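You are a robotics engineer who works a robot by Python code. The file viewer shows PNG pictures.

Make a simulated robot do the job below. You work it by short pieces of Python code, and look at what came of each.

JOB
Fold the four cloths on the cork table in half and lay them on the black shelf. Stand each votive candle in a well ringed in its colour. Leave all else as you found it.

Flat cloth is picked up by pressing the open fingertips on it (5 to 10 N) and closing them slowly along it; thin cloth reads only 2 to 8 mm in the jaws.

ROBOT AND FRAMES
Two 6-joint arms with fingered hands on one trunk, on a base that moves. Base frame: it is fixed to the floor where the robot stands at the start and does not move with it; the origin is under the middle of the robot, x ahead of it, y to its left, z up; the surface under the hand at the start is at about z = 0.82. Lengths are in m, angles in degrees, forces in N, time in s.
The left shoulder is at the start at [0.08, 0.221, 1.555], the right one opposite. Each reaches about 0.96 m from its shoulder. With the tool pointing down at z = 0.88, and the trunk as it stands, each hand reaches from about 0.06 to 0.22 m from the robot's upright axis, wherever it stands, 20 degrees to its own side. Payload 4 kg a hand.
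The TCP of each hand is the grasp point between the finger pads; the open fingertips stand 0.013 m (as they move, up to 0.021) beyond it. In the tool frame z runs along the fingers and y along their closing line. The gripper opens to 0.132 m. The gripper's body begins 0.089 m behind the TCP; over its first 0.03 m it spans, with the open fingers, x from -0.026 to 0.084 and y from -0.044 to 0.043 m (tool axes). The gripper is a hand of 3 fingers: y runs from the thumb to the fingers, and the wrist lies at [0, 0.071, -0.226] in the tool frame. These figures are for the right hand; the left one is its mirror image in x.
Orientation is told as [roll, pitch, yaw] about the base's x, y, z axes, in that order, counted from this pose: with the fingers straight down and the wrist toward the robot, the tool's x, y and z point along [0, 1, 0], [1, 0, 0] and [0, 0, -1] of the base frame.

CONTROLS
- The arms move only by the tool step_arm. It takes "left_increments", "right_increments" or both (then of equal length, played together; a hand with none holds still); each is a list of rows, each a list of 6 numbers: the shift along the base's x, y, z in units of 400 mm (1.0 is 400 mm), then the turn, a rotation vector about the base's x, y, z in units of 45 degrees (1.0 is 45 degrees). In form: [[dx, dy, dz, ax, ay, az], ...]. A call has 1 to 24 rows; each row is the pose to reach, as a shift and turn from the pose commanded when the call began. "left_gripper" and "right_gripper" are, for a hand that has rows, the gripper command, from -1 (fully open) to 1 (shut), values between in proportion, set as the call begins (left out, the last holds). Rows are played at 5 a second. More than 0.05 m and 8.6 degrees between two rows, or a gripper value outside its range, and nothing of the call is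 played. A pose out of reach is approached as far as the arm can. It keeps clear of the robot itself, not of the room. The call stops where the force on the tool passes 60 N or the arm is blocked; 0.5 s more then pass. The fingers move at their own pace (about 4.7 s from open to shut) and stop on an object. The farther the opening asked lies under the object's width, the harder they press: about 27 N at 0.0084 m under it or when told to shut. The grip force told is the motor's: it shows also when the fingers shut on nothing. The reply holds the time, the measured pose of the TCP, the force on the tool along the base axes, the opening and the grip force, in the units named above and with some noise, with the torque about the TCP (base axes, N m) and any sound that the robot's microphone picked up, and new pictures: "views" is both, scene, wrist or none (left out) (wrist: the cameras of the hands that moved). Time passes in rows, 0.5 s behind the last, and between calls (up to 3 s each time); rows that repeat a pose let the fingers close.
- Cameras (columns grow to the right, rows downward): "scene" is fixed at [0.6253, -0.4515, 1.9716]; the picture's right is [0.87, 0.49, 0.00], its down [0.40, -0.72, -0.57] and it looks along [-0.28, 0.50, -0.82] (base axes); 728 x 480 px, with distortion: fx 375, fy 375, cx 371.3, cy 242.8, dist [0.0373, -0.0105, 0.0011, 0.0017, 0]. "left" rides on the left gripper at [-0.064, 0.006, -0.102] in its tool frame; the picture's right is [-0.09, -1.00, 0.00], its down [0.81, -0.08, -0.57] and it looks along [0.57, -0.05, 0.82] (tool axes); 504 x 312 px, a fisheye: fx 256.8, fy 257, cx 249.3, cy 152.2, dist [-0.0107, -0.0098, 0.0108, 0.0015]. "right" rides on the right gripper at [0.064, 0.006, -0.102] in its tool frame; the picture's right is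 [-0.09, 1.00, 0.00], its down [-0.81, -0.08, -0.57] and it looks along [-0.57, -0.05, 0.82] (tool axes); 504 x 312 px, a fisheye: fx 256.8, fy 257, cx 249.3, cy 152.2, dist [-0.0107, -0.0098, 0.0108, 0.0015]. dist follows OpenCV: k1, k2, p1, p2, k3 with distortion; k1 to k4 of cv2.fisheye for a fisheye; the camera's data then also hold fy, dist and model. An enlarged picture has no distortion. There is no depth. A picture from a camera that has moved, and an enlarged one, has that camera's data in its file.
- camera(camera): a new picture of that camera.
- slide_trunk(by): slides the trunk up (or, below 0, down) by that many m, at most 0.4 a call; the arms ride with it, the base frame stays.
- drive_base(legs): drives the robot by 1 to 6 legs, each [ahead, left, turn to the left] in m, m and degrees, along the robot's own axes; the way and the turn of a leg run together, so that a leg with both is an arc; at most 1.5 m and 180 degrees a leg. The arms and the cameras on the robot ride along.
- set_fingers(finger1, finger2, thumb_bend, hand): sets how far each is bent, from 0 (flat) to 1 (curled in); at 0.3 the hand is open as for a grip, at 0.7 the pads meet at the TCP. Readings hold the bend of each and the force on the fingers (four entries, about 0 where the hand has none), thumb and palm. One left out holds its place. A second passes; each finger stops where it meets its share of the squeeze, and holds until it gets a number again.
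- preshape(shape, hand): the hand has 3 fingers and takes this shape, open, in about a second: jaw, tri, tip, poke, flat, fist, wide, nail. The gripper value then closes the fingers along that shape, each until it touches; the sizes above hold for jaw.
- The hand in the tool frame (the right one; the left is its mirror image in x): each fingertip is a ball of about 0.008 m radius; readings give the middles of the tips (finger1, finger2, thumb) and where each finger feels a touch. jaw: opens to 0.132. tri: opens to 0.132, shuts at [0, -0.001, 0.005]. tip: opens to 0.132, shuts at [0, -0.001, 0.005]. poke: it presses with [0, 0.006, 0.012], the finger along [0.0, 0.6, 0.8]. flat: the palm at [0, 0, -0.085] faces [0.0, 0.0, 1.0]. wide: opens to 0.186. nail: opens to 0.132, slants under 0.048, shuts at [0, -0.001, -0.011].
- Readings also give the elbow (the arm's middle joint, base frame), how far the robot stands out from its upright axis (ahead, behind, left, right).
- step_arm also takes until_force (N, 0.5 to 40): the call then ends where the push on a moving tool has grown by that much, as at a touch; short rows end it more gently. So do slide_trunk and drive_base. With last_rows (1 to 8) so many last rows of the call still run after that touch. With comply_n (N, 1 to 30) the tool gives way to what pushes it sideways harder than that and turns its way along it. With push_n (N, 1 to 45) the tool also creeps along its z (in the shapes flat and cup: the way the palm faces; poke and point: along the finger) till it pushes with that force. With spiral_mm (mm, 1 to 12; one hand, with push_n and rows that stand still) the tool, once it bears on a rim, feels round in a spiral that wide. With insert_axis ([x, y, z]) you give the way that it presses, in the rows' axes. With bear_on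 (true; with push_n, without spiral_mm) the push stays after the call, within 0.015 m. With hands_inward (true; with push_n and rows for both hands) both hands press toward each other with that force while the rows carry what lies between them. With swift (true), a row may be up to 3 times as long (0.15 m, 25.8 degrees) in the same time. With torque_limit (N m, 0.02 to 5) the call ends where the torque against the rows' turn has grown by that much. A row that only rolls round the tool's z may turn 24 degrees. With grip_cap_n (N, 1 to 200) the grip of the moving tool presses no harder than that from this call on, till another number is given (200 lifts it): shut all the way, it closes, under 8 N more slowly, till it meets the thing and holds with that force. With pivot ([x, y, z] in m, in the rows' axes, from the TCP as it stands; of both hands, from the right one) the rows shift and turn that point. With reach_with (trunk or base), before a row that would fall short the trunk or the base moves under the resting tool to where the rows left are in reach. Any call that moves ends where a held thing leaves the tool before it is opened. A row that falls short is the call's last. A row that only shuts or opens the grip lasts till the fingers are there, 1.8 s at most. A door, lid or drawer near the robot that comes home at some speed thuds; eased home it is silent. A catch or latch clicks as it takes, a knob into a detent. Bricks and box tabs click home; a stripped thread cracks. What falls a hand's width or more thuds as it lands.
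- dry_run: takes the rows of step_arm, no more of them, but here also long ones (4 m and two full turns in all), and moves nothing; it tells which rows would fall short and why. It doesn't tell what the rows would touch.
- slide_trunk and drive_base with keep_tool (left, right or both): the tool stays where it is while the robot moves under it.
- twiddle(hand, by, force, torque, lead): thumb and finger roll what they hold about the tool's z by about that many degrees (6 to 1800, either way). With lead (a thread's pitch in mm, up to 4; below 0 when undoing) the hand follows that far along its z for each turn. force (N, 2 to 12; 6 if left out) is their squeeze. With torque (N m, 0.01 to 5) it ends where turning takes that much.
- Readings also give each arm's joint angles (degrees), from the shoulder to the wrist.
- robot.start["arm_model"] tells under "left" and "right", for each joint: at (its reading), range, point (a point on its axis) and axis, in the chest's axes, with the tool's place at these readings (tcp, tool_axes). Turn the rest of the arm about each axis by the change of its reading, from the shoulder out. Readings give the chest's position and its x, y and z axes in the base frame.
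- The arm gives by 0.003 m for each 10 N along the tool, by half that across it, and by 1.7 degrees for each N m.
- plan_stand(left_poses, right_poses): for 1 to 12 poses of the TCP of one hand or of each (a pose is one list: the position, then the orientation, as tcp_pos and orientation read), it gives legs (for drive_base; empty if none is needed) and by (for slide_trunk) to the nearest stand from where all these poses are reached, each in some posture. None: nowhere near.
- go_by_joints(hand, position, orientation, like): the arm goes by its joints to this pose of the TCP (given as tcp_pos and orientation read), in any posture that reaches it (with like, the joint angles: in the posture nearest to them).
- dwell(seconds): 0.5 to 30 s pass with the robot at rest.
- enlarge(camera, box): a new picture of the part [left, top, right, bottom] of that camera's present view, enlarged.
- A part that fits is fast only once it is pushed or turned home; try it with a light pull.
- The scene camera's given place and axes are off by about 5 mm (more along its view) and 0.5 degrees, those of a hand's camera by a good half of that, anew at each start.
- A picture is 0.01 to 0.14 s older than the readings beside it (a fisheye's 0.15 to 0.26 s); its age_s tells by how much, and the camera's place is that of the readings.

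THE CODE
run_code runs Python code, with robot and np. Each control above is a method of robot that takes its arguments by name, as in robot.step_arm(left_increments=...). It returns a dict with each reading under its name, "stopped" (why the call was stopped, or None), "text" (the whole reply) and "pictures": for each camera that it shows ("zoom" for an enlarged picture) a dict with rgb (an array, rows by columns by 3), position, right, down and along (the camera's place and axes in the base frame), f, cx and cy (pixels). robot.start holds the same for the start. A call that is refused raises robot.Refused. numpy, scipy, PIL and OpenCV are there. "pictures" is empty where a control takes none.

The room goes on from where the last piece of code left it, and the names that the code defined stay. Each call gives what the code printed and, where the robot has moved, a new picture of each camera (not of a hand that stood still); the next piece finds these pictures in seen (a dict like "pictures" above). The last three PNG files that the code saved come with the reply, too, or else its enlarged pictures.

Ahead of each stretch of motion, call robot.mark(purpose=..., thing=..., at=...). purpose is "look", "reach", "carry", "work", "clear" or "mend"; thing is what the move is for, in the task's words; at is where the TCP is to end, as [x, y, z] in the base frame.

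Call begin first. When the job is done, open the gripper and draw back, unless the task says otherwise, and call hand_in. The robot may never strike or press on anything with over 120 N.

Request:
begin()

```text
The code runs in /workdir/runs/start0.
time: 0.0
left_tcp_pos: [0.4423, 0.5915, 0.942]
left_orientation: [0.1, 0.1, 0.0]
left_force: [0.0, 0.0, 0.0]
left_wrist_torque: [0.0, 0.0, 0.0]
left_opening: 0.1319
left_gripper_force: 0.0
left_shape: jaw
left_bend: [0.3, 0.3, 0.3]
left_finger forces: [0.0, 0.0, 0.1, 0.0, 0.0, 0.0]
left_fingertips: [[-0.0127, 0.0742, 0.0053], [0.0118, 0.074, 0.0049], [-0.0012, -0.0755, 0.0035]]
left_joint angles: [42.1, 32.7, 0.0, 48.1, -26.7, -110.2, -44.9]
left_elbow: [0.254, 0.3781, 1.26]
right_tcp_pos: [0.5974, -0.3319, 0.9404]
right_orientation: [-0.2, -1.3, 0.2]
right_force: [0.0, 0.0, 0.0]
right_wrist_torque: [0.0, 0.0, 0.0]
right_opening: 0.1319
right_gripper_force: 0.1
right_shape: jaw
right_bend: [0.3, 0.3, 0.3]
right_finger forces: [0.0, 0.0, 0.0, 0.0, 0.1, 0.0]
right_fingertips: [[0.0113, 0.0747, 0.005], [-0.0118, 0.0746, 0.005], [0.0, -0.0752, 0.004]]
right_joint angles: [10.1, 35.2, 0.0, 45.2, -7.7, -117.7, -11.4]
right_elbow: [0.324, -0.264, 1.27]
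trunk travel left (down, up): [-0.807, 0.033]
robot x, y, heading: [0.0031, -0.0027, 0.2]
stands out: [0.72, 0.29, 0.65, 0.38]
chest position: [0.0177, -0.0119, 1.5558]
chest axes: [[0.9999, 0.0001, -0.0114], [0.0, 1.0, 0.0076], [0.0114, -0.0076, 0.9999]]
at 0 s; pictures: scene, right, left
```

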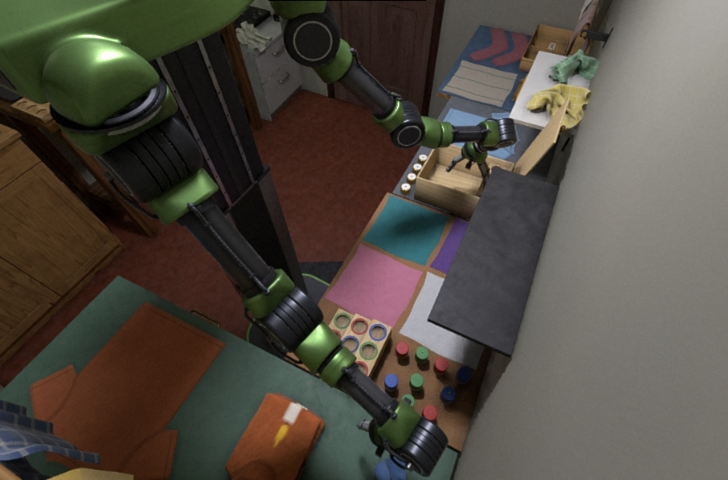

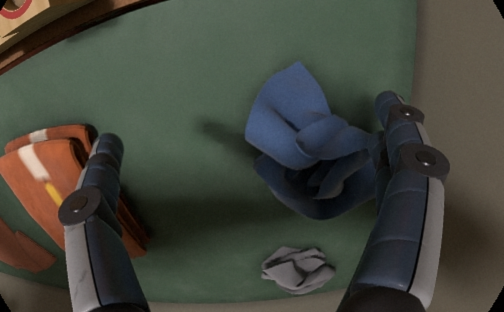

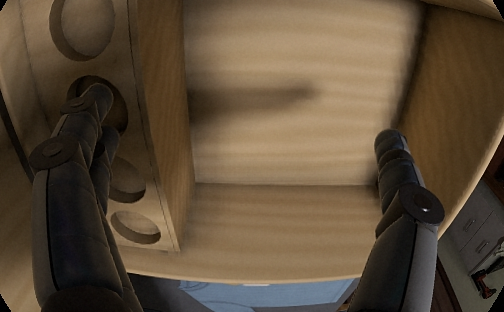

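```python
import numpy as np, cv2, json
from PIL import Image
print(robot.start.keys())
for k,v in robot.start.items():
    if k!='pictures': print(k, v)
for k,p in robot.start['pictures'].items():
    print(k,{a:b for a,b in p.items() if a!='rgb'})
r=robot.enlarge(camera='scene',box=[290,160,570,480])
print(r.keys()); print(r['text'])
print({a:b for a,b in r['pictures']['zoom'].items() if a!='rgb'}, r['pictures']['zoom']['rgb'].shape)
```

```text
dict_keys(['stopped', 'text', 'time', 'left_tcp_pos', 'left_orientation', 'left_force', 'left_wrist_torque', 'left_opening', 'left_gripper_force', 'left_shape', 'left_bend', 'left_finger forces', 'left_fingertips', 'left_joint angles', 'left_elbow', 'right_tcp_pos', 'right_orientation', 'right_force', 'right_wrist_torque', 'right_opening', 'right_gripper_force', 'right_shape', 'right_bend', 'right_finger forces', 'right_fingertips', 'right_joint angles', 'right_elbow', 'trunk travel left (down, up)', 'robot x, y, heading', 'stands out', 'chest position', 'chest axes', 'pictures', 'arm_model'])
stopped None
text time: 0.0
left_tcp_pos: [0.4423, 0.5915, 0.942]
left_orientation: [0.1, 0.1, 0.0]
left_force: [0.0, 0.0, 0.0]
left_wrist_torque: [0.0, 0.0, 0.0]
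left_opening: 0.1319
left_gripper_force: 0.0
left_shape: jaw
left_bend: [0.3, 0.3, 0.3]
left_finger forces: [0.0, 0.0, 0.1, 0.0, 0.0, 0.0]
left_fingertips: [[-0.0127, 0.0742, 0.0053], [0.0118, 0.074, 0.0049], [-0.0012, -0.0755, 0.0035]]
left_joint angles: [42.1, 32.7, 0.0, 48.1, -26.7, -110.2, -44.9]
left_elbow: [0.254, 0.3781, 1.26]
right_tcp_pos: [0.5974, -0.3319, 0.9404]
right_orientation: [-0.2, -1.3, 0.2]
right_force: [0.0, 0.0, 0.0]
right_wrist_torque: [0.0, 0.0, 0.0]
right_opening: 0.1319
right_gripper_force: 0.1
right_shape: jaw
right_bend: [0.3, 0.3, 0.3]
right_finger forces: [0.0, 0.0, 0.0, 0.0, 0.1, 0.0]
right_fingertips: [[0.0113, 0.0747, 0.005], [-0.0118, 0.0746, 0.005], [0.0, -0.0752, 0.004]]
right_joint angles: [10.1, 35.2, 0.0, 45.2, -7.7, -117.7, -11.4]
right_elbow: [0.324, -0.264, 1.27]
trunk travel left (down, up): [-0.807, 0.033]
robot x, y, heading: [0.0031, -0.0027, 0.2]
stands out: [0.72, 0.29, 0.65, 0.38]
chest position: [0.0177, -0.0119, 1.5558]
chest axes: [[0.9999, 0.0001, -0.0114], [0.0, 1.0, 0.0076], [0.0114, -0.0076, 0.9999]]
time 0.0
left_tcp_pos [0.4423, 0.5915, 0.942]
left_orientation [0.1, 0.1, 0.0]
left_force [0.0, 0.0, 0.0]
left_wrist_torque [0.0, 0.0, 0.0]
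left_opening 0.1319
left_gripper_force 0.0
left_shape jaw
left_bend [0.3, 0.3, 0.3]
left_finger forces [0.0, 0.0, 0.1, 0.0, 0.0, 0.0]
left_fingertips [[-0.0127, 0.0742, 0.0053], [0.0118, 0.074, 0.0049], [-0.0012, -0.0755, 0.0035]]
left_joint angles [42.1, 32.7, 0.0, 48.1, -26.7, -110.2, -44.9]
left_elbow [0.254, 0.3781, 1.26]
right_tcp_pos [0.5974, -0.3319, 0.9404]
right_orientation [-0.2, -1.3, 0.2]
right_force [0.0, 0.0, 0.0]
right_wrist_torque [0.0, 0.0, 0.0]
right_opening 0.1319
right_gripper_force 0.1
right_shape jaw
right_bend [0.3, 0.3, 0.3]
right_finger forces [0.0, 0.0, 0.0, 0.0, 0.1, 0.0]
right_fingertips [[0.0113, 0.0747, 0.005], [-0.0118, 0.0746, 0.005], [0.0, -0.0752, 0.004]]
right_joint angles [10.1, 35.2, 0.0, 45.2, -7.7, -117.7, -11.4]
right_elbow [0.324, -0.264, 1.27]
trunk travel left (down, up) [-0.807, 0.033]
robot x, y, heading [0.0031, -0.0027, 0.2]
stands out [0.72, 0.29, 0.65, 0.38]
chest position [0.0177, -0.0119, 1.5558]
chest axes [[0.9999, 0.0001, -0.0114], [0.0, 1.0, 0.0076], [0.0114, -0.0076, 0.9999]]
arm_model {'left': {'at': [42.07, 32.71, 0.0, 48.07, -26.75, -110.19, -44.91], 'range': [[-107.0, 107.0], [-66.0, 124.0], [0.0, 0.0], [2.0, 147.0], [-164.0, 164.0], [-115.0, 115.0], [-172.0, 172.0]], 'point': [[0.0611, 0.2335, 0.1016], [0.0623, 0.2327, -0.002], [0.1085, 0.2727, -0.0965], [0.2398, 0.3876, -0.2962], [0.3161, 0.4555, -0.3509], [0.4869, 0.609, -0.3874], [0.4431, 0.6083, -0.4419]], 'axis': [[-0.0114, 0.0076, 0.9999], [0.6699, -0.7423, 0.0133], [0.0, 0.0, 0.0], [0.6699, -0.7423, 0.0133], [-0.7346, -0.6601, 0.1569], [0.5498, -0.7146, -0.4326], [0.6268, 0.0106, 0.7791]], 'slides': [False, False, False, False, False, False, False], 'tcp': [0.4209, 0.6059, -0.6144], 'tool_axes': [[0.0005, 0.9999, -0.014], [0.9998, -0.0002, 0.0207], [0.0207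, -0.014, -0.9997]]}, 'right': {'at': [10.08, 35.24, 0.0, 45.23, -7.68, -117.74, -11.37], 'range': [[-107.0, 107.0], [-66.0, 124.0], [0.0, 0.0], [2.0, 147.0], [-164.0, 164.0], [-115.0, 115.0], [-172.0, 172.0]], 'point': [[0.0611, -0.2082, 0.1049], [0.0623, -0.209, 0.0013], [0.1272, -0.221, -0.0897], [0.309, -0.2544, -0.2799], [0.4097, -0.2726, -0.3342], [0.636, -0.3131, -0.3698], [0.5935, -0.3143, -0.4254]], 'axis': [[0.0114, -0.0076, -0.9999], [-0.1751, -0.9845, 0.0055], [0.0, 0.0, 0.0], [-0.1751, -0.9845, 0.0055], [0.9728, -0.1739, -0.1531], [-0.1533, -0.9786, 0.1375], [-0.6066, -0.0167, -0.7948]], 'slides': [False, False, False, False, False, False, False], 'tcp': [0.5758, -0.3175, -0.5984], 'tool_axes': [[-0.0035, 0.9998, -0.0183], [0.9989, 0.0043, 0.0463], [0.0463, -0.0181, -0.9988]]}}
scene {'position': array([ 0.6253, -0.4515,  1.9716]), 'right': array([0.8729, 0.4879, 0.    ]), 'down': array([ 0.4016, -0.7185, -0.5678]), 'along': array([-0.277 ,  0.4957, -0.8232]), 'f': 375.0, 'cx': 371.3, 'cy': 242.8, 'fy': 375.0, 'dist': array([ 0.0373, -0.0105,  0.0011,  0.0017,  0.    ]), 'model': 'radial', 'age_s': 0.09}
right {'position': array([ 0.6012, -0.2671,  1.0428]), 'right': array([ 0.9958, -0.0887,  0.0224]), 'down': array([-0.0854, -0.813 ,  0.576 ]), 'along': array([-0.0329, -0.5755, -0.8172]), 'f': 256.8, 'cx': 249.3, 'cy': 152.2, 'fy': 257.0, 'dist': array([-0.0107, -0.0098,  0.0108,  0.0015]), 'model': 'fisheye', 'age_s': 0.23}
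left {'position': array([0.4487, 0.5282, 1.0442]), 'right': array([-0.9957, -0.0923,  0.0036]), 'down': array([-0.0734,  0.814 ,  0.5761]), 'along': array([-0.0562,  0.5734, -0.8173]), 'f': 256.8, 'cx': 249.3, 'cy': 152.2, 'fy': 257.0, 'dist': array([-0.0107, -0.0098,  0.0108,  0.0015]), 'model': 'fisheye', 'age_s': 0.188}
dict_keys(['stopped', 'text', '1.51 times; it has an f, cx and cy of its own', 'pictures'])
1.51 times; it has an f, cx and cy of its own
{'position': array([ 0.6253, -0.4515,  1.9716]), 'right': array([0.8729, 0.4879, 0.    ]), 'down': array([ 0.4016, -0.7185, -0.5678]), 'along': array([-0.277 ,  0.4957, -0.8232]), 'f': 567.9, 'cx': 276.9, 'cy': 125.1, 'age_s': 0.09} (479, 728, 3)
at 0 s; pictures: 002_zoom.png
```

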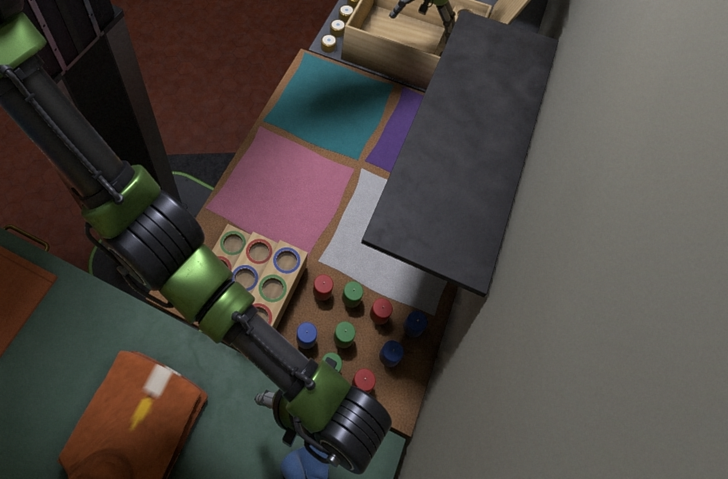

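```python
Z={}
for n,b in dict(a=[300,290,500,440],b=[315,180,475,340],c=[380,130,580,370]).items():
    r=robot.enlarge(camera='scene',box=b); Z[n]=r['pictures']['zoom']
    print(n,{a:b for a,b in Z[n].items() if a in('f','cx','cy')})
```

```text
a {'f': 1212.4, 'cx': 272.4, 'cy': -151.5}
b {'f': 1125.5, 'cx': 293.3, 'cy': 188.3}
c {'f': 751.1, 'cx': 149.0, 'cy': 225.3}
at 0 s; pictures: 003_zoom.png, 004_zoom.png, 005_zoom.png
```

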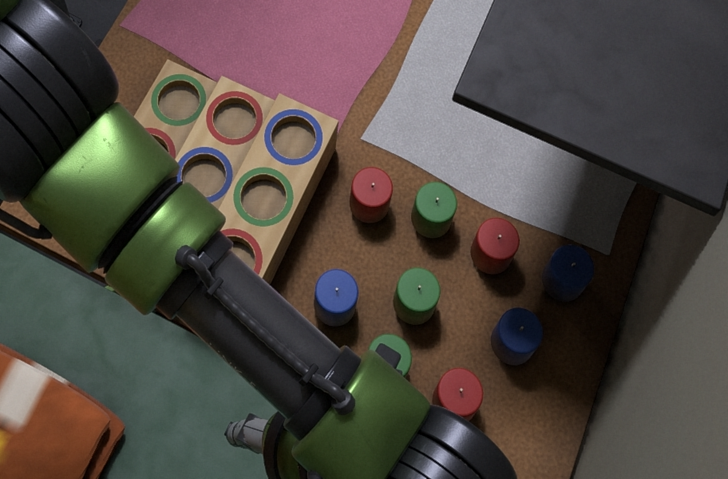

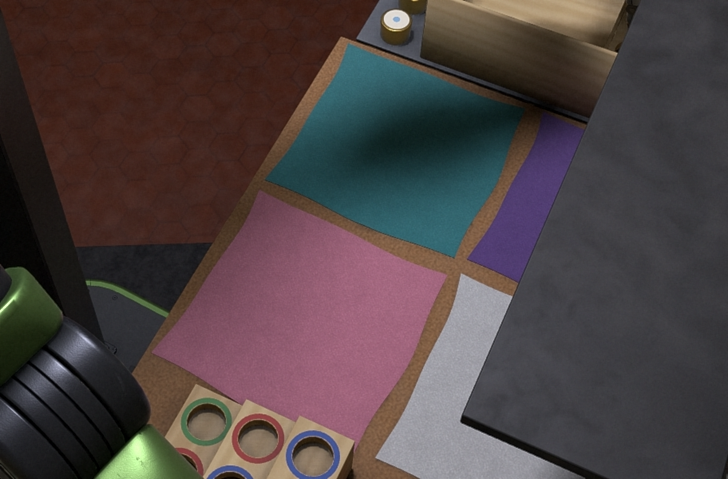

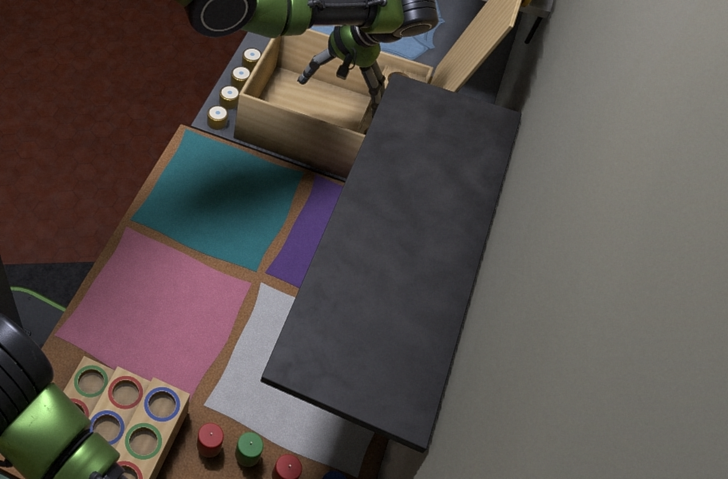

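```python
def ray(p,u,v):
    uv=np.array([[[u,v]]],float)
    K=np.array([[p['f'],0,p['cx']],[0,p.get('fy',p['f']),p['cy']],[0,0,1]])
    m=p.get('model')
    if m=='fisheye': xy=cv2.fisheye.undistortPoints(uv,K,np.array(p['dist'],float))[0,0]
    elif m=='radial': xy=cv2.undistortPoints(uv,K,np.array(p['dist'],float))[0,0]
    else: xy=[(u-p['cx'])/p['f'],(v-p['cy'])/p['f']]
    d=xy[0]*np.array(p['right'])+xy[1]*np.array(p['down'])+np.array(p['along'])
    return np.array(p['position']),d/np.linalg.norm(d)
def hit(p,u,v,z):
    o,d=ray(p,u,v); return o+d*(z-o[2])/d[2]
def proj(p,P):
    P=np.atleast_2d(np.array(P,float))
    R=np.array([p['right'],p['down'],p['along']])
    c=(P-np.array(p['position']))@R.T
    m=p.get('model'); f=p['f']; fy=p.get('fy',f)
    if m=='fisheye':
        r=np.hypot(c[:,0],c[:,1]); th=np.arctan2(r,c[:,2]); k=p['dist']
        td=th*(1+k[0]*th**2+k[1]*th**4+k[2]*th**6+k[3]*th**8)
        s=td/np.maximum(r,1e-9); x=c[:,0]*s; y=c[:,1]*s
    else:
        x=c[:,0]/c[:,2]; y=c[:,1]/c[:,2]
        if m=='radial':
            k1,k2,p1,p2,k3=p['dist']; r2=x*x+y*y; g=1+k1*r2+k2*r2**2+k3*r2**3
            x,y=x*g+2*p1*x*y+p2*(r2+2*x*x), y*g+p1*(r2+2*y*y)+2*p2*x*y
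    return np.stack([f*x+p['cx'],fy*y+p['cy']],1)
def tri(obs):
    A=np.zeros((3,3));b=np.zeros(3);rs=[]
    for p,u,v in obs:
        o,d=ray(p,u,v); M=np.eye(3)-np.outer(d,d); A+=M;b+=M@o; rs.append((o,M))
    X=np.linalg.solve(A,b); return X,[float(np.linalg.norm(M@(X-o))) for o,M in rs]
def topview(p,z,xr,yr,res=0.001,name='top.png',grid=0.05):
    # picture: up = +x, left = +y
    xs=np.arange(xr[1],xr[0],-res); ys=np.arange(yr[1],yr[0],-res)
    X,Y=np.meshgrid(xs,ys,indexing='ij')
    uv=proj(p,np.stack([X.ravel(),Y.ravel(),np.full(X.size,z)],1)).astype(np.float32)
    im=cv2.remap(np.ascontiguousarray(p['rgb']),uv[:,0].reshape(X.shape),uv[:,1].reshape(X.shape),cv2.INTER_CUBIC)
    if grid:
        ov=im.copy()
        for x in np.arange(np.ceil(xr[0]/grid)*grid,xr[1],grid):
            r=int(round((xr[1]-x)/res)); cv2.line(ov,(0,r),(im.shape[1],r),(255,255,0),1); cv2.putText(im,'%.2f'%x,(0,r-2),0,0.4,(255,255,255),1);cv2.putText(ov,'%.2f'%x,(0,r-2),0,0.4,(255,255,255),1)
        for y in np.arange(np.ceil(yr[0]/grid)*grid,yr[1],grid):
            c=int(round((yr[1]-y)/res)); cv2.line(ov,(c,0),(c,im.shape[0]),(255,255,0),1); cv2.putText(im,'%.2f'%y,(c+1,10),0,0.35,(255,255,255),1);cv2.putText(ov,'%.2f'%y,(c+1,10),0,0.35,(255,255,255),1)
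        im=cv2.addWeighted(im,0.75,ov,0.25,0)
    if name: Image.fromarray(im).save(name)
    return im
S0=robot.start['pictures']
topview(S0['scene'],0.82,(0.0,0.95),(-0.6,0.8),0.0013,'top.png',0.1)
im=cv2.resize(S0['right']['rgb'],None,fx=2,fy=2,interpolation=cv2.INTER_CUBIC);Image.fromarray(im).save('r.png')
r=robot.enlarge(camera='right',box=[0,0,160,100]);Z['r']=r['pictures']['zoom'];Image.fromarray(Z['r']['rgb']).save('rz.png')
```

```text
at 0 s; pictures: top.png, r.png, rz.png
```

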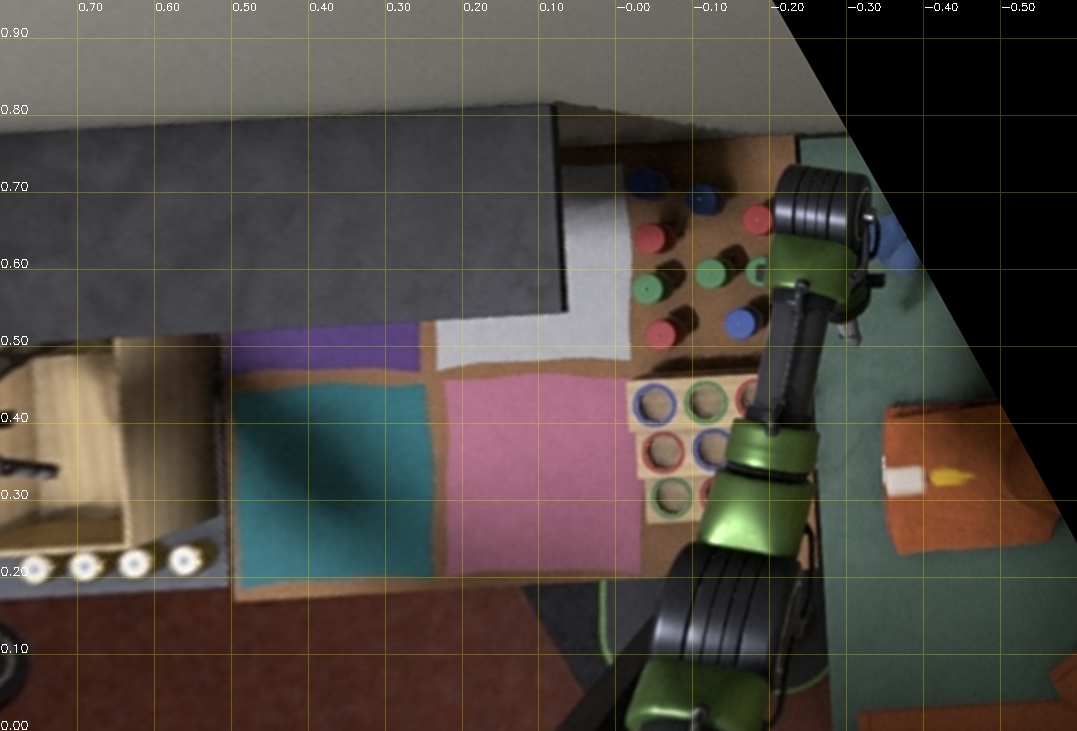

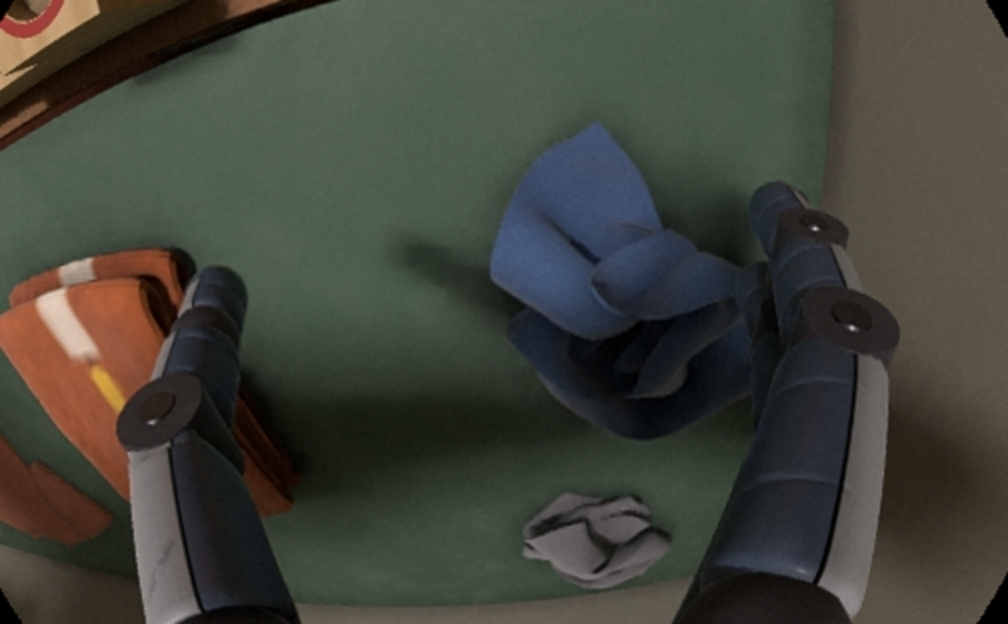

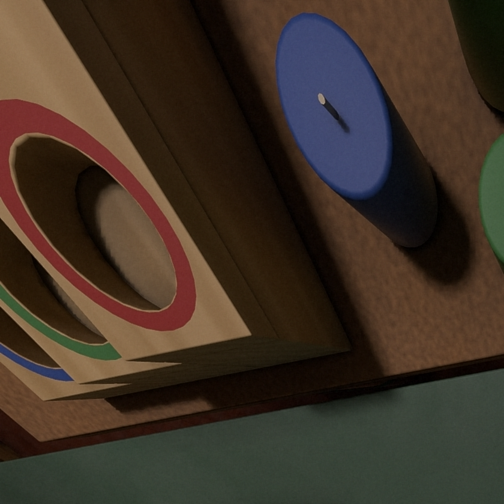

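```python
print({a:b for a,b in Z['r'].items() if a!='rgb'})
for n,b in dict(d=[420,300,530,400],e=[460,130,590,230],f=[290,295,400,385]).items():
    r=robot.enlarge(camera='scene',box=b); Z[n]=r['pictures']['zoom']
    im=Z[n]['rgb'].astype(float)/255
    Image.fromarray((im**0.65*255).astype(np.uint8)).save(n+'.png')
    print(n,{a:b for a,b in Z[n].items() if a in('f','cx','cy')})
```

```text
{'position': array([ 0.6012, -0.2671,  1.0428]), 'right': array([ 0.9958, -0.0887,  0.0224]), 'down': array([-0.0854, -0.813 ,  0.576 ]), 'along': array([-0.0329, -0.5755, -0.8172]), 'f': 261.3, 'cx': 560.1, 'cy': 560.1, 'age_s': 0.23}
d {'f': 1808.8, 'cx': -131.4, 'cy': -273.1}
e {'f': 1806.0, 'cx': -367.8, 'cy': 540.5}
f {'f': 2011.3, 'cx': 504.9, 'cy': -279.2}
at 0 s; pictures: d.png, e.png, f.png
```

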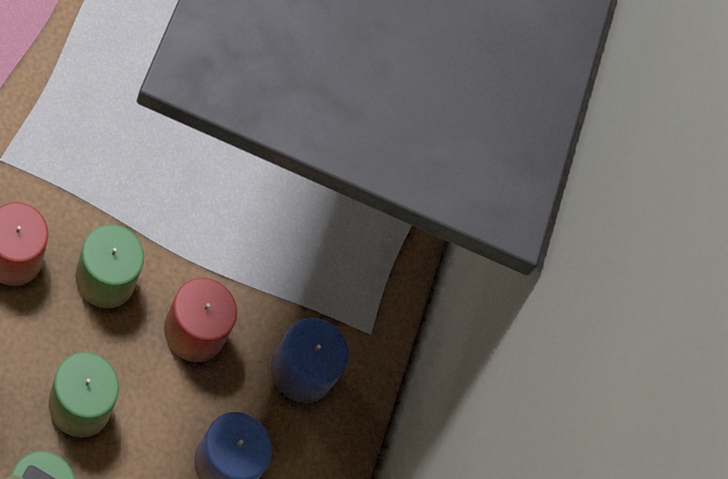

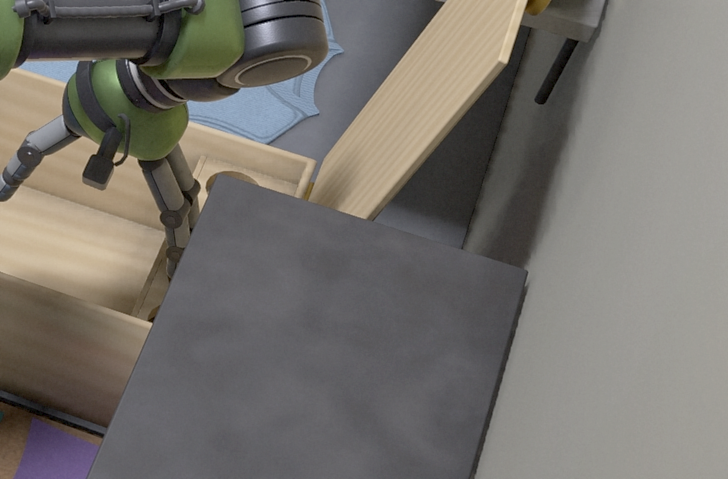

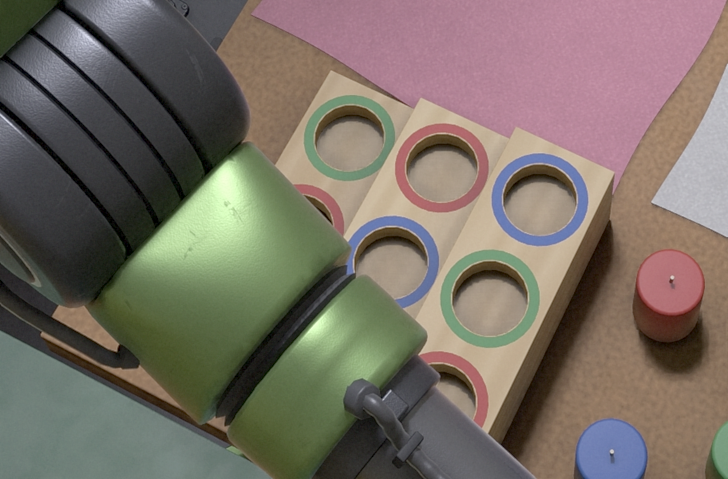

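```python
from scipy.spatial.transform import Rotation as Rot
from scipy.optimize import least_squares
AM=robot.start['arm_model']
R0=np.array([[0,1,0],[1,0,0],[0,0,-1.]]).T
def ori2R(o): return Rot.from_euler('xyz',o,degrees=True).as_matrix()@R0
def R2ori(R): return Rot.from_matrix(R@R0.T).as_euler('xyz',degrees=True)
def fk(hand,q,cp,ca):
    m=AM[hand]; R=np.eye(3); t=np.zeros(3); pts=[];axs=[]
    for i in range(7):
        p=np.array(m['point'][i]); a=np.array(m['axis'][i])
        pts.append(R@p+t); axs.append(R@a)
        if np.linalg.norm(a)>0.5:
            Ri=Rot.from_rotvec(a/np.linalg.norm(a)*np.radians(q[i]-m['at'][i])).as_matrix()
            t=t+R@(p-Ri@p); R=R@Ri
    C=np.array(ca).T; cp=np.array(cp)
    tcp=cp+C@(R@np.array(m['tcp'])+t); Rt=C@R@np.array(m['tool_axes']).T
    return tcp,Rt,np.array([cp+C@p for p in pts]),np.array([C@a for a in axs])
ST=robot.start
def ik(hand,pos,R,q0=None,cp=None,ca=None):
    cp=ST['chest position'] if cp is None else cp; ca=ST['chest axes'] if ca is None else ca
    q0=np.array(ST[hand+'_joint angles'] if q0 is None else q0,float)
    idx=[0,1,3,4,5,6]; rg=np.array(AM[hand]['range'])[idx]
    def f(x):
        q=np.zeros(7);q[idx]=x; t,Rt,_,_=fk(hand,q,cp,ca)
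        return np.r_[t-pos,0.2*Rot.from_matrix(Rt@R.T).as_rotvec()]
    s=least_squares(f,np.clip(q0[idx],rg[:,0]+.01,rg[:,1]-.01),bounds=(rg[:,0],rg[:,1]),xtol=1e-6,ftol=1e-8)
    q=np.zeros(7);q[idx]=s.x; return q,np.linalg.norm(s.fun[:3]),np.degrees(np.linalg.norm(s.fun[3:])/0.2)
for h in('left','right'):
    t,R,p,a=fk(h,ST[h+'_joint angles'],ST['chest position'],ST['chest axes']); print(t,R2ori(R)); print(p.round(3))
# triangulate
print('blue wick',tri([(Z['a'],337,288),(Z['r'],321,98)]))
print('red wick..', hit(Z['a'],373,184,0.87))
# shelf corners vs height
for h in(1.0,1.05,1.1,1.15,1.2):
    print(h,[hit(Z[k],u,v,h)[:2].round(3) for k,u,v in[('d',138,94),('d',535,264),('e',219,174),('e',526,270)]])
print('table rear',[hit(Z[k],u,v,0.82)[:2].round(3) for k,u,v in[('d',445,243),('d',372,475)]], hit(Z['e'],463,248,0.82), hit(Z['e'],522,30,0.82))
print('cloth corners')
for n,k,pts in [('teal','b',[(349,44),(525,109),(454,257),(266,179)]),('pink','b',[(259,191),(446,274),(358,449),(152,352)]),('purple','b',[(542,114),(468,259)]),('white','b',[(461,273),(376,458)]),('white','d',[(0,160),(373,334)]),('table','b',[(341,37)])]:
    print(n,[hit(Z[k],u,v,0.82)[:2].round(3) for u,v in pts])
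```

```text
[0.43150306 0.5987704  0.94129461] [-0.38911254 -0.57367473  0.03496441]
[[0.08  0.221 1.658]
 [0.08  0.221 1.555]
 [0.125 0.262 1.46 ]
 [0.254 0.378 1.26 ]
 [0.33  0.446 1.205]
 [0.5   0.6   1.168]
 [0.456 0.6   1.114]]
[ 0.58614369 -0.32493084  0.9479423 ] [-0.60515296 -1.96680392  0.24498479]
[[ 0.08  -0.221  1.658]
 [ 0.08  -0.221  1.555]
 [ 0.144 -0.232  1.463]
 [ 0.323 -0.264  1.27 ]
 [ 0.423 -0.282  1.215]
 [ 0.649 -0.322  1.176]
 [ 0.606 -0.323  1.121]]
blue wick (array([ 0.5318891 , -0.17715374,  0.87444115]), [0.00501978276330265, 0.005019782763302511])
red wick.. [ 0.52030273 -0.07240748  0.87      ]
1.0 [array([ 0.557, -0.014]), array([0.786, 0.001]), array([0.523, 0.646]), array([0.75, 0.66])]
1.05 [array([ 0.561, -0.037]), array([ 0.778, -0.022]), array([0.528, 0.59 ]), array([0.744, 0.603])]
1.1 [array([ 0.564, -0.059]), array([ 0.769, -0.045]), array([0.533, 0.533]), array([0.737, 0.546])]
1.15 [array([ 0.568, -0.082]), array([ 0.761, -0.069]), array([0.538, 0.477]), array([0.731, 0.489])]
1.2 [array([ 0.571, -0.104]), array([ 0.753, -0.092]), array([0.544, 0.42 ]), array([0.724, 0.432])]
table rear [array([0.761, 0.07 ]), array([ 0.769, -0.088])] [0.71902022 0.86589214 0.82      ] [0.69402784 1.18055142 0.82      ]
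cloth corners
teal [array([0.187, 0.488]), array([0.441, 0.499]), array([0.454, 0.249]), array([0.201, 0.238])]
pink [array([0.203, 0.218]), array([0.455, 0.223]), array([ 0.464, -0.02 ]), array([ 0.208, -0.032])]
purple [array([0.463, 0.503]), array([0.469, 0.254])]
white [array([0.47 , 0.233]), array([ 0.485, -0.02 ])]
white [array([ 0.484, -0.02 ]), array([ 0.74 , -0.008])]
table [array([0.172, 0.494])]
at 0 s; pictures: none, as the robot has not moved
```

```python
# recalibrate model tool to readings
C=np.array(ST['chest axes']).T
for h in('left','right'):
    AM[h]['tcp']=(C.T@(np.array(ST[h+'_tcp_pos'])-ST['chest position'])).tolist()
    AM[h]['tool_axes']=(C.T@ori2R(ST[h+'_orientation'])).T.tolist()
np.set_printoptions(precision=3,suppress=True,linewidth=160)
def show(h,pos,o,dy=0,dx=0,dz=0):
    cp=np.array(ST['chest position'])+[dx,dy,dz]
    q,e,ea=ik(h,np.array(pos),ori2R(o),cp=cp)
    t,R,p,a=fk(h,q,cp,ST['chest axes'])
    print(h,pos,o,'q',q.round(0),'err %.3f %.1f'%(e,ea),'elbow',p[3],'wrist',p[5])
print('tool z at pitch -45',ori2R([0,-45,0])[:,2])
for dy in(0,0.2):
  print('base dy',dy)
  for yc in(0.1,0.37):
    for x in(0.325,0.40):
        show('right',[x,yc-0.1,0.84],[0,0,2],dy);show('left',[x,yc+0.1,0.84],[0,0,2],dy)
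    for x,z,pt in((0.72,1.23,-55),(0.6,1.12,-55),(0.45,1.24,-45)):
        show('right',[x,yc-0.1,z],[0,pt,2],dy);show('left',[x,yc+0.1,z],[0,pt,2],dy)
r=robot.enlarge(camera='scene',box=[200,180,420,400]); Z['g']=r['pictures']['zoom']
Image.fromarray(((Z['g']['rgb']/255.)**0.55*255).astype(np.uint8)).save('g.png')
topview(S0['scene'],0.25,(-0.5,0.5),(-0.5,0.7),0.0013,'top.png',0.1)
```

```text
tool z at pitch -45 [ 0.707  0.    -0.707]
base dy 0
right [0.325, 0.0, 0.84] [0, 0, 2] q [ -37.    2.    0.   76.   23. -111.   37.] err 0.000 0.0 elbow [ 0.122 -0.188  1.182] wrist [0.382 0.011 1.075]
left [0.325, 0.2, 0.84] [0, 0, 2] q [  -2.  -10.    0.   87.    3. -115.    4.] err 0.003 1.1 elbow [0.053 0.222 1.179] wrist [0.378 0.211 1.064]
right [0.4, 0.0, 0.84] [0, 0, 2] q [ -32.   13.    0.   62.   19. -110.   31.] err 0.000 0.0 elbow [ 0.183 -0.157  1.198] wrist [0.457 0.011 1.075]
left [0.4, 0.2, 0.84] [0, 0, 2] q [  -1.    2.    0.   74.    3. -115.    4.] err 0.002 0.7 elbow [0.131 0.219 1.181] wrist [0.455 0.211 1.064]
right [0.72, 0.0, 1.23] [0, -55, 2] q [ -25.   31.    0.   93.   -7. -109.   20.] err 0.000 0.0 elbow [ 0.284 -0.126  1.253] wrist [0.56  0.003 1.412]
left [0.72, 0.2, 1.23] [0, -55, 2] q [  -2.   25.    0.  102.   -1. -111.    3.] err 0.000 0.0 elbow [0.272 0.214 1.231] wrist [0.568 0.204 1.406]
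right [0.6, 0.0, 1.12] [0, -55, 2] q [ -32.    9.    0.  106.   -8. -101.   28.] err 0.000 0.0 elbow [ 0.164 -0.169  1.191] wrist [0.44  0.003 1.302]
left [0.6, 0.2, 1.12] [0, -55, 2] q [  -3.    1.    0.  115.   -1. -100.    4.] err 0.000 0.0 elbow [0.124 0.219 1.181] wrist [0.448 0.204 1.296]
right [0.45, 0.0, 1.24] [0, -45, 2] q [ -44.   -4.    0.  138.   -8. -115.   36.] err 0.024 14.9 elbow [ 0.087 -0.214  1.178] wrist [ 0.284 -0.024  1.388]
left [0.45, 0.2, 1.24] [0, -45, 2] q [  -4.  -15.    0.  147.   -0. -115.    5.] err 0.028 11.6 elbow [0.022 0.225 1.183] wrist [0.3   0.207 1.384]
right [0.325, 0.27, 0.84] [0, 0, 2] q [-59.  44.   0.  12.  33. -77.  43.] err 0.018 5.1 elbow [0.227 0.026 1.312] wrist [0.362 0.252 1.089]
left [0.325, 0.47, 0.84] [0, 0, 2] q [  41.    6.    0.   70.  -24. -107.  -40.] err 0.000 0.0 elbow [0.138 0.271 1.186] wrist [0.382 0.481 1.066]
right [0.4, 0.27, 0.84] [0, 0, 2] q [-53.  45.   0.  12.  30. -76.  38.] err 0.035 9.6 elbow [0.254 0.014 1.318] wrist [0.414 0.229 1.101]
left [0.4, 0.47, 0.84] [0, 0, 2] q [  35.   17.    0.   55.  -20. -106.  -32.] err 0.000 0.0 elbow [0.199 0.303 1.207] wrist [0.457 0.481 1.066]
right [0.72, 0.27, 1.23] [0, -55, 2] q [-46.  61.   0.  37. -11. -87.  44.] err 0.000 0.0 elbow [0.321 0.027 1.403] wrist [0.56  0.273 1.412]
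left [0.72, 0.47, 1.23] [0, -55, 2] q [  27.   33.    0.   88.    7. -107.  -23.] err 0.000 0.0 elbow [0.291 0.33  1.262] wrist [0.568 0.474 1.406]
right [0.6, 0.27, 1.12] [0, -55, 2] q [-54.  39.   0.  59. -13. -89.  51.] err 0.000 0.0 elbow [ 0.238 -0.005  1.289] wrist [0.44  0.273 1.302]
left [0.6, 0.47, 1.12] [0, -55, 2] q [  34.   12.    0.  101.    9. -100.  -30.] err 0.000 0.0 elbow [0.177 0.287 1.197] wrist [0.448 0.474 1.296]
right [0.45, 0.27, 1.24] [0, -45, 2] q [ -65.   33.    0.   91.   -9. -115.   60.] err 0.017 7.0 elbow [ 0.181 -0.007  1.262] wrist [0.312 0.269 1.421]
left [0.45, 0.47, 1.24] [0, -45, 2] q [  47.   -0.    0.  133.    9. -115.  -39.] err 0.024 14.4 elbow [0.105 0.247 1.18 ] wrist [0.295 0.448 1.385]
base dy 0.2
right [0.325, 0.0, 0.84] [0, 0, 2] q [  -6.  -11.    0.   89.    2. -115.    5.] err 0.005 2.3 elbow [ 0.047 -0.024  1.179] wrist [0.372 0.01  1.072]
left [0.325, 0.2, 0.84] [0, 0, 2] q [ -35.    1.    0.   76.   24. -108.   38.] err 0.000 0.0 elbow [0.116 0.396 1.18 ] wrist [0.382 0.211 1.066]
right [0.4, 0.0, 0.84] [0, 0, 2] q [  -5.    1.    0.   77.    2. -115.    3.] err 0.006 2.0 elbow [ 0.125 -0.017  1.181] wrist [0.45  0.011 1.071]
left [0.4, 0.2, 0.84] [0, 0, 2] q [ -29.   12.    0.   63.   20. -108.   31.] err 0.000 0.0 elbow [0.179 0.366 1.195] wrist [0.457 0.211 1.066]
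right [0.72, 0.0, 1.23] [0, -55, 2] q [  -3.   24.    0.  104.   -1. -113.    1.] err 0.000 0.0 elbow [ 0.269 -0.011  1.229] wrist [0.56  0.003 1.412]
left [0.72, 0.2, 1.23] [0, -55, 2] q [ -24.   31.    0.   92.   -7. -108.   23.] err 0.000 0.0 elbow [0.286 0.329 1.253] wrist [0.568 0.204 1.406]
right [0.6, 0.0, 1.12] [0, -55, 2] q [  -4.    0.    0.  117.   -1. -101.    2.] err 0.000 0.0 elbow [ 0.119 -0.018  1.18 ] wrist [0.44  0.003 1.302]
left [0.6, 0.2, 1.12] [0, -55, 2] q [ -31.   10.    0.  105.   -8. -101.   30.] err 0.000 0.0 elbow [0.166 0.37  1.191] wrist [0.448 0.204 1.296]
right [0.45, 0.0, 1.24] [0, -45, 2] q [  -7.  -15.    0.  147.   -2. -115.    4.] err 0.035 11.6 elbow [ 0.021 -0.028  1.183] wrist [0.298 0.005 1.384]
left [0.45, 0.2, 1.24] [0, -45, 2] q [ -42.   -4.    0.  137.   -7. -115.   38.] err 0.023 14.1 elbow [0.088 0.413 1.178] wrist [0.293 0.231 1.385]
right [0.325, 0.27, 0.84] [0, 0, 2] q [ -45.   10.    0.   66.   26. -106.   44.] err 0.000 0.0 elbow [0.153 0.052 1.192] wrist [0.382 0.281 1.075]
left [0.325, 0.47, 0.84] [0, 0, 2] q [  11.   -9.    0.   86.   -6. -115.  -10.] err 0.002 0.9 elbow [0.06  0.417 1.178] wrist [0.379 0.481 1.064]
right [0.4, 0.27, 0.84] [0, 0, 2] q [ -39.   21.    0.   51.   23. -104.   36.] err 0.000 0.0 elbow [0.213 0.085 1.219] wrist [0.457 0.281 1.075]
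left [0.4, 0.47, 0.84] [0, 0, 2] q [   9.    3.    0.   73.   -5. -115.   -8.] err 0.001 0.5 elbow [0.136 0.43  1.182] wrist [0.456 0.481 1.065]
right [0.72, 0.27, 1.23] [0, -55, 2] q [ -31.   36.    0.   85.   -8. -107.   26.] err 0.000 0.0 elbow [0.292 0.109 1.272] wrist [0.56  0.273 1.412]
left [0.72, 0.47, 1.23] [0, -55, 2] q [   6.   25.    0.  102.    2. -111.   -4.] err 0.000 0.0 elbow [0.273 0.442 1.232] wrist [0.568 0.474 1.406]
right [0.6, 0.27, 1.12] [0, -55, 2] q [ -39.   15.    0.   98.  -10. -100.   35.] err 0.000 0.0 elbow [0.185 0.065 1.203] wrist [0.44  0.273 1.302]
left [0.6, 0.47, 1.12] [0, -55, 2] q [   8.    1.    0.  114.    2. -100.   -6.] err 0.000 0.0 elbow [0.127 0.428 1.181] wrist [0.448 0.474 1.296]
right [0.45, 0.27, 1.24] [0, -45, 2] q [ -52.    4.    0.  129.  -10. -115.   44.] err 0.025 14.9 elbow [0.118 0.028 1.183] wrist [0.288 0.245 1.389]
left [0.45, 0.47, 1.24] [0, -45, 2] q [  13.  -14.    0.  147.    3. -115.   -9.] err 0.026 12.1 elbow [0.025 0.408 1.182] wrist [0.295 0.47  1.386]
at 0 s; pictures: g.png, top.png
```

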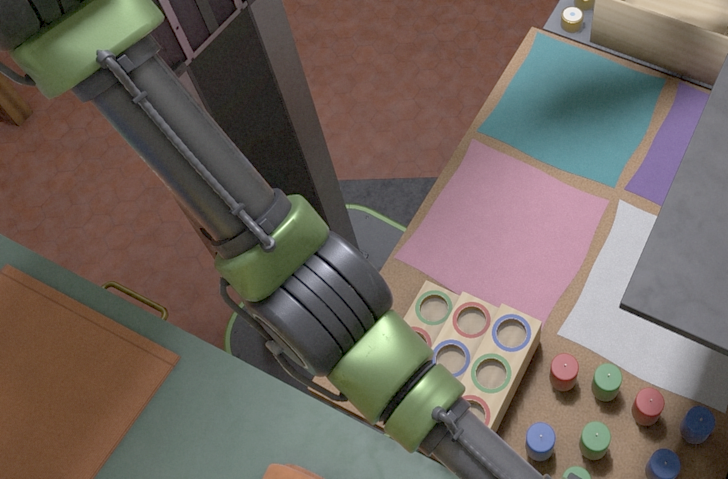

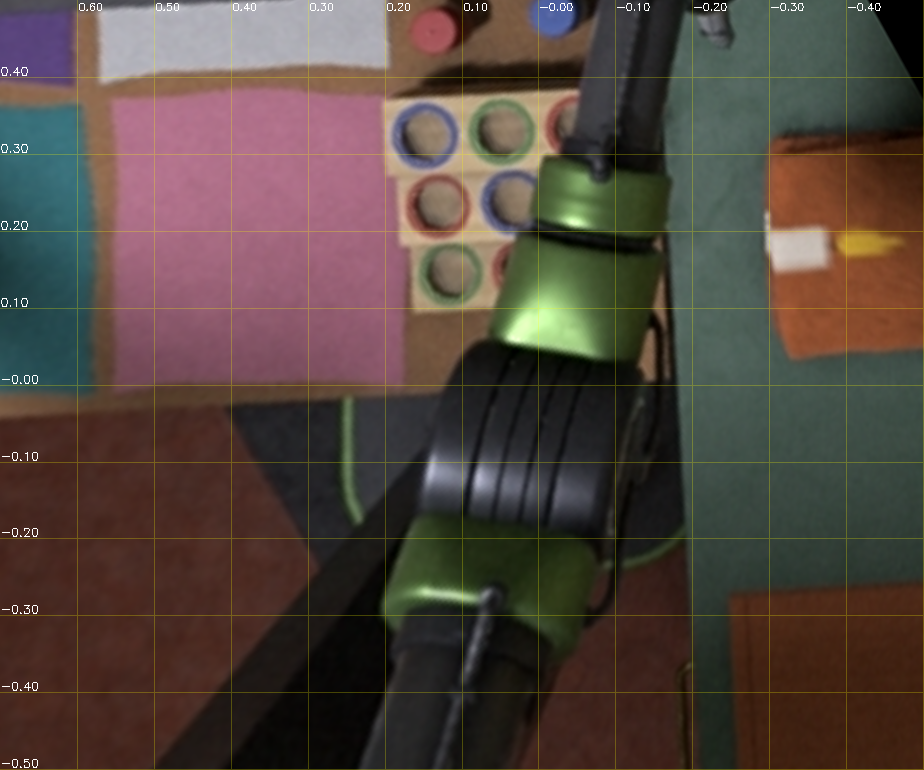

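```python
for n,b in dict(h=[200,170,400,310],i=[390,110,530,230]).items():
    r=robot.enlarge(camera='scene',box=b); Z[n]=r['pictures']['zoom']
    Image.fromarray(((Z[n]['rgb']/255.)**0.55*255).astype(np.uint8)).save(n+'.png')
Image.fromarray(cv2.resize(((S0['left']['rgb']/255.)**0.7*255).astype(np.uint8),None,fx=2,fy=2,interpolation=cv2.INTER_CUBIC)).save('l.png')
```

```text
at 0 s; pictures: h.png, i.png, l.png
```

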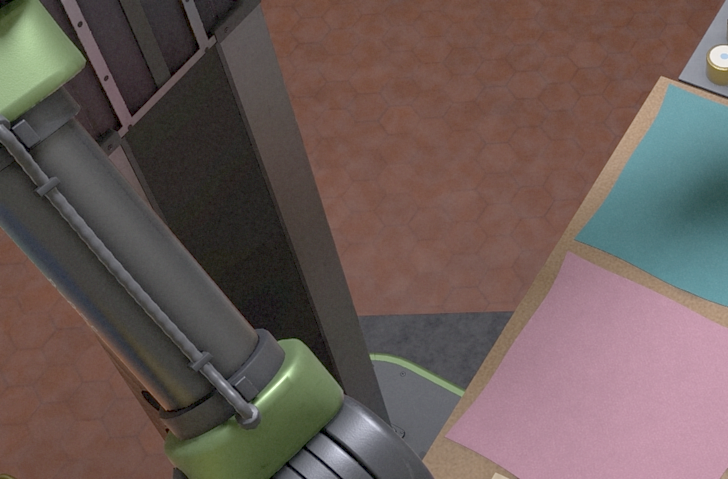

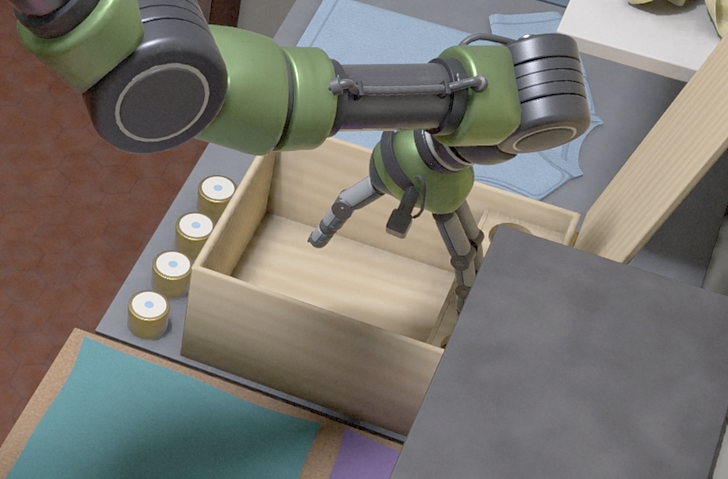

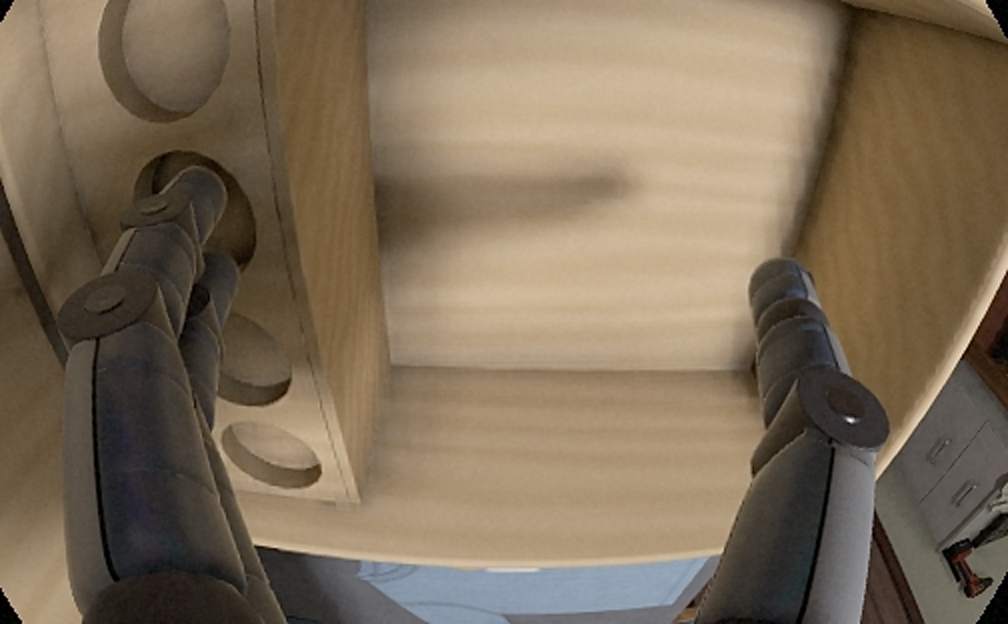

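```python
b=hit(Z['i'],181,355,0.82); print(b)
for z in (0.9,0.93,0.95,0.97): print(z,hit(Z['i'],193,265,z),hit(Z['i'],579,213,z))
print('rim tri',tri([(Z['i'],330,140)]) if 0 else '')
def margin(h,pos,o,d):
    cp=np.array(ST['chest position'])+d
    q,e,ea=ik(h,np.array(pos),ori2R(o),cp=cp,q0=[0,15,0,80,0,-105,0])
    if e>0.0005: return -ea-e*300,q
    return min(115+q[5],(q[3]-15)/2,147-q[3]),q
for d in([0,0.2,0.03],[-0.05,0.2,0.03],[-0.1,0.2,0.03],[-0.1,0.23,0.03],[-0.05,0.23,0.03],[-0.1,0.23,0.0],[-0.14,0.23,0.03]):
    out=[]
    for xm,yc in[(0.332,0.097),(0.32,0.368),(0.40,0.105),(0.40,0.378)]:
        out.append([margin(h,[xm,yc+s*0.1,0.84],[0,0,2],d)[0] for h,s in(('right',-1),('left',1))])
    o2=[]
    for x,z,pt in((0.36,1.0,-30),(0.46,1.24,-60),(0.72,1.23,-55),(0.6,1.12,-45)):
        o2.append(min(margin(h,[x,yc+s*0.1,z],[0,pt,2],d)[0] for h,s in(('right',-1),('left',1)) for yc in(0.1,0.39)))
    print(d,np.round(out,0).tolist(),np.round(o2,0))
```

```text
[0.283 0.514 0.82 ]
0.9 [0.266 0.558 0.9  ] [0.577 0.815 0.9  ]
0.93 [0.276 0.53  0.93 ] [0.578 0.78  0.93 ]
0.95 [0.283 0.511 0.95 ] [0.579 0.756 0.95 ]
0.97 [0.29  0.492 0.97 ] [0.58  0.733 0.97 ]
rim tri 
[0, 0.2, 0.03] [[2.0, 12.0], [15.0, 4.0], [3.0, 13.0], [10.0, 5.0]] [ 9. -2.  7.  5.]
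[-0.05, 0.2, 0.03] [[3.0, 13.0], [16.0, 4.0], [6.0, 11.0], [-4.0, 8.0]] [ 7.  1. 11.  7.]
[-0.1, 0.2, 0.03] [[5.0, 14.0], [7.0, 6.0], [11.0, -4.0], [-12.0, 9.0]] [ 6.  4. 16. 10.]
[-0.1, 0.23, 0.03] [[5.0, 11.0], [12.0, 6.0], [11.0, -7.0], [-9.0, 10.0]] [ 6.  4. 16. 10.]
[-0.05, 0.23, 0.03] [[3.0, 15.0], [13.0, 4.0], [6.0, 8.0], [-1.0, 8.0]] [ 7.  1. 11.  7.]
[-0.1, 0.23, 0.0] [[-2.0, 11.0], [9.0, -0.0], [3.0, -0.0], [-3.0, 6.0]] [ 1. -1. 12.  6.]
[-0.14, 0.23, 0.03] [[8.0, -2.0], [-1.0, 9.0], [-2.0, -15.0], [-17.0, -4.0]] [ 5.  5. 11. 14.]
at 0 s; pictures: none, as the robot has not moved
```

```python
for d in([0,0.12,0.02],[-0.03,0.14,0.02],[-0.03,0.14,0.03],[-0.05,0.15,0.02],[-0.05,0.17,0.03],[-0.04,0.16,0.025]):
    out=[]
    for xm,yc in[(0.338,0.09),(0.325,0.36),(0.38,0.10),(0.35,0.36)]:
        out.append([margin(h,[xm,yc+s*0.1,0.84],[0,0,2],d)[0] for h,s in(('right',-1),('left',1))])
    o2=[]
    for x,z,pt in((0.36,1.0,-30),(0.46,1.24,-60),(0.72,1.23,-55),(0.6,1.12,-45),(0.5,0.84,-30)):
        o2.append(min(margin(h,[x,yc+s*0.1,z],[0,pt,2],d)[0] for h,s in(('right',-1),('left',1)) for yc in(0.1,0.38)))
    print(d,np.round(out,0).tolist(),np.round(o2,0))
# check scene calibration with robot's own fingertips
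im=Z['i']['rgb'].copy()
R=ori2R(ST['left_orientation']);tp=np.array(ST['left_tcp_pos'])
P=[tp+R@np.array(t) for t in ST['left_fingertips']]+[S0['left']['position']]
im=cv2.resize(((im/255.)**0.6*255).astype(np.uint8),None,fx=2,fy=2,interpolation=cv2.INTER_CUBIC)
for u,v in proj(Z['i'],P): cv2.circle(im,(int(u*2),int(v*2)),3,(255,0,0),-1); print(u,v)
Image.fromarray(im[200:760,500:1100]).save('i.png')
```

```text
[0, 0.12, 0.02] [[2.0, 6.0], [15.0, 4.0], [2.0, 6.0], [11.0, 4.0]] [ 7. -1.  6.  4. -2.]
[-0.03, 0.14, 0.02] [[1.0, 7.0], [14.0, 4.0], [3.0, 8.0], [9.0, 4.0]] [ 6.  0.  8.  5. -3.]
[-0.03, 0.14, 0.03] [[3.0, 9.0], [11.0, 5.0], [5.0, 10.0], [6.0, 6.0]] [ 7.  1. 10.  7. -5.]
[-0.05, 0.15, 0.02] [[1.0, 8.0], [12.0, 4.0], [3.0, 9.0], [7.0, 4.0]] [ 5.  0. 10.  6. -5.]
[-0.05, 0.17, 0.03] [[3.0, 11.0], [13.0, 5.0], [5.0, 13.0], [8.0, 6.0]] [ 7.  2. 11.  7. -4.]
[-0.04, 0.16, 0.025] [[2.0, 9.0], [14.0, 4.0], [3.0, 10.0], [10.0, 5.0]] [ 6.  1. 10.  6. -3.]
451.1411159805998 318.35830049232766
460.03615793542906 300.9573755639285
306.58837631349866 252.37777690262868
386.21519069655926 242.68723194318795
at 0 s; pictures: i.png
```

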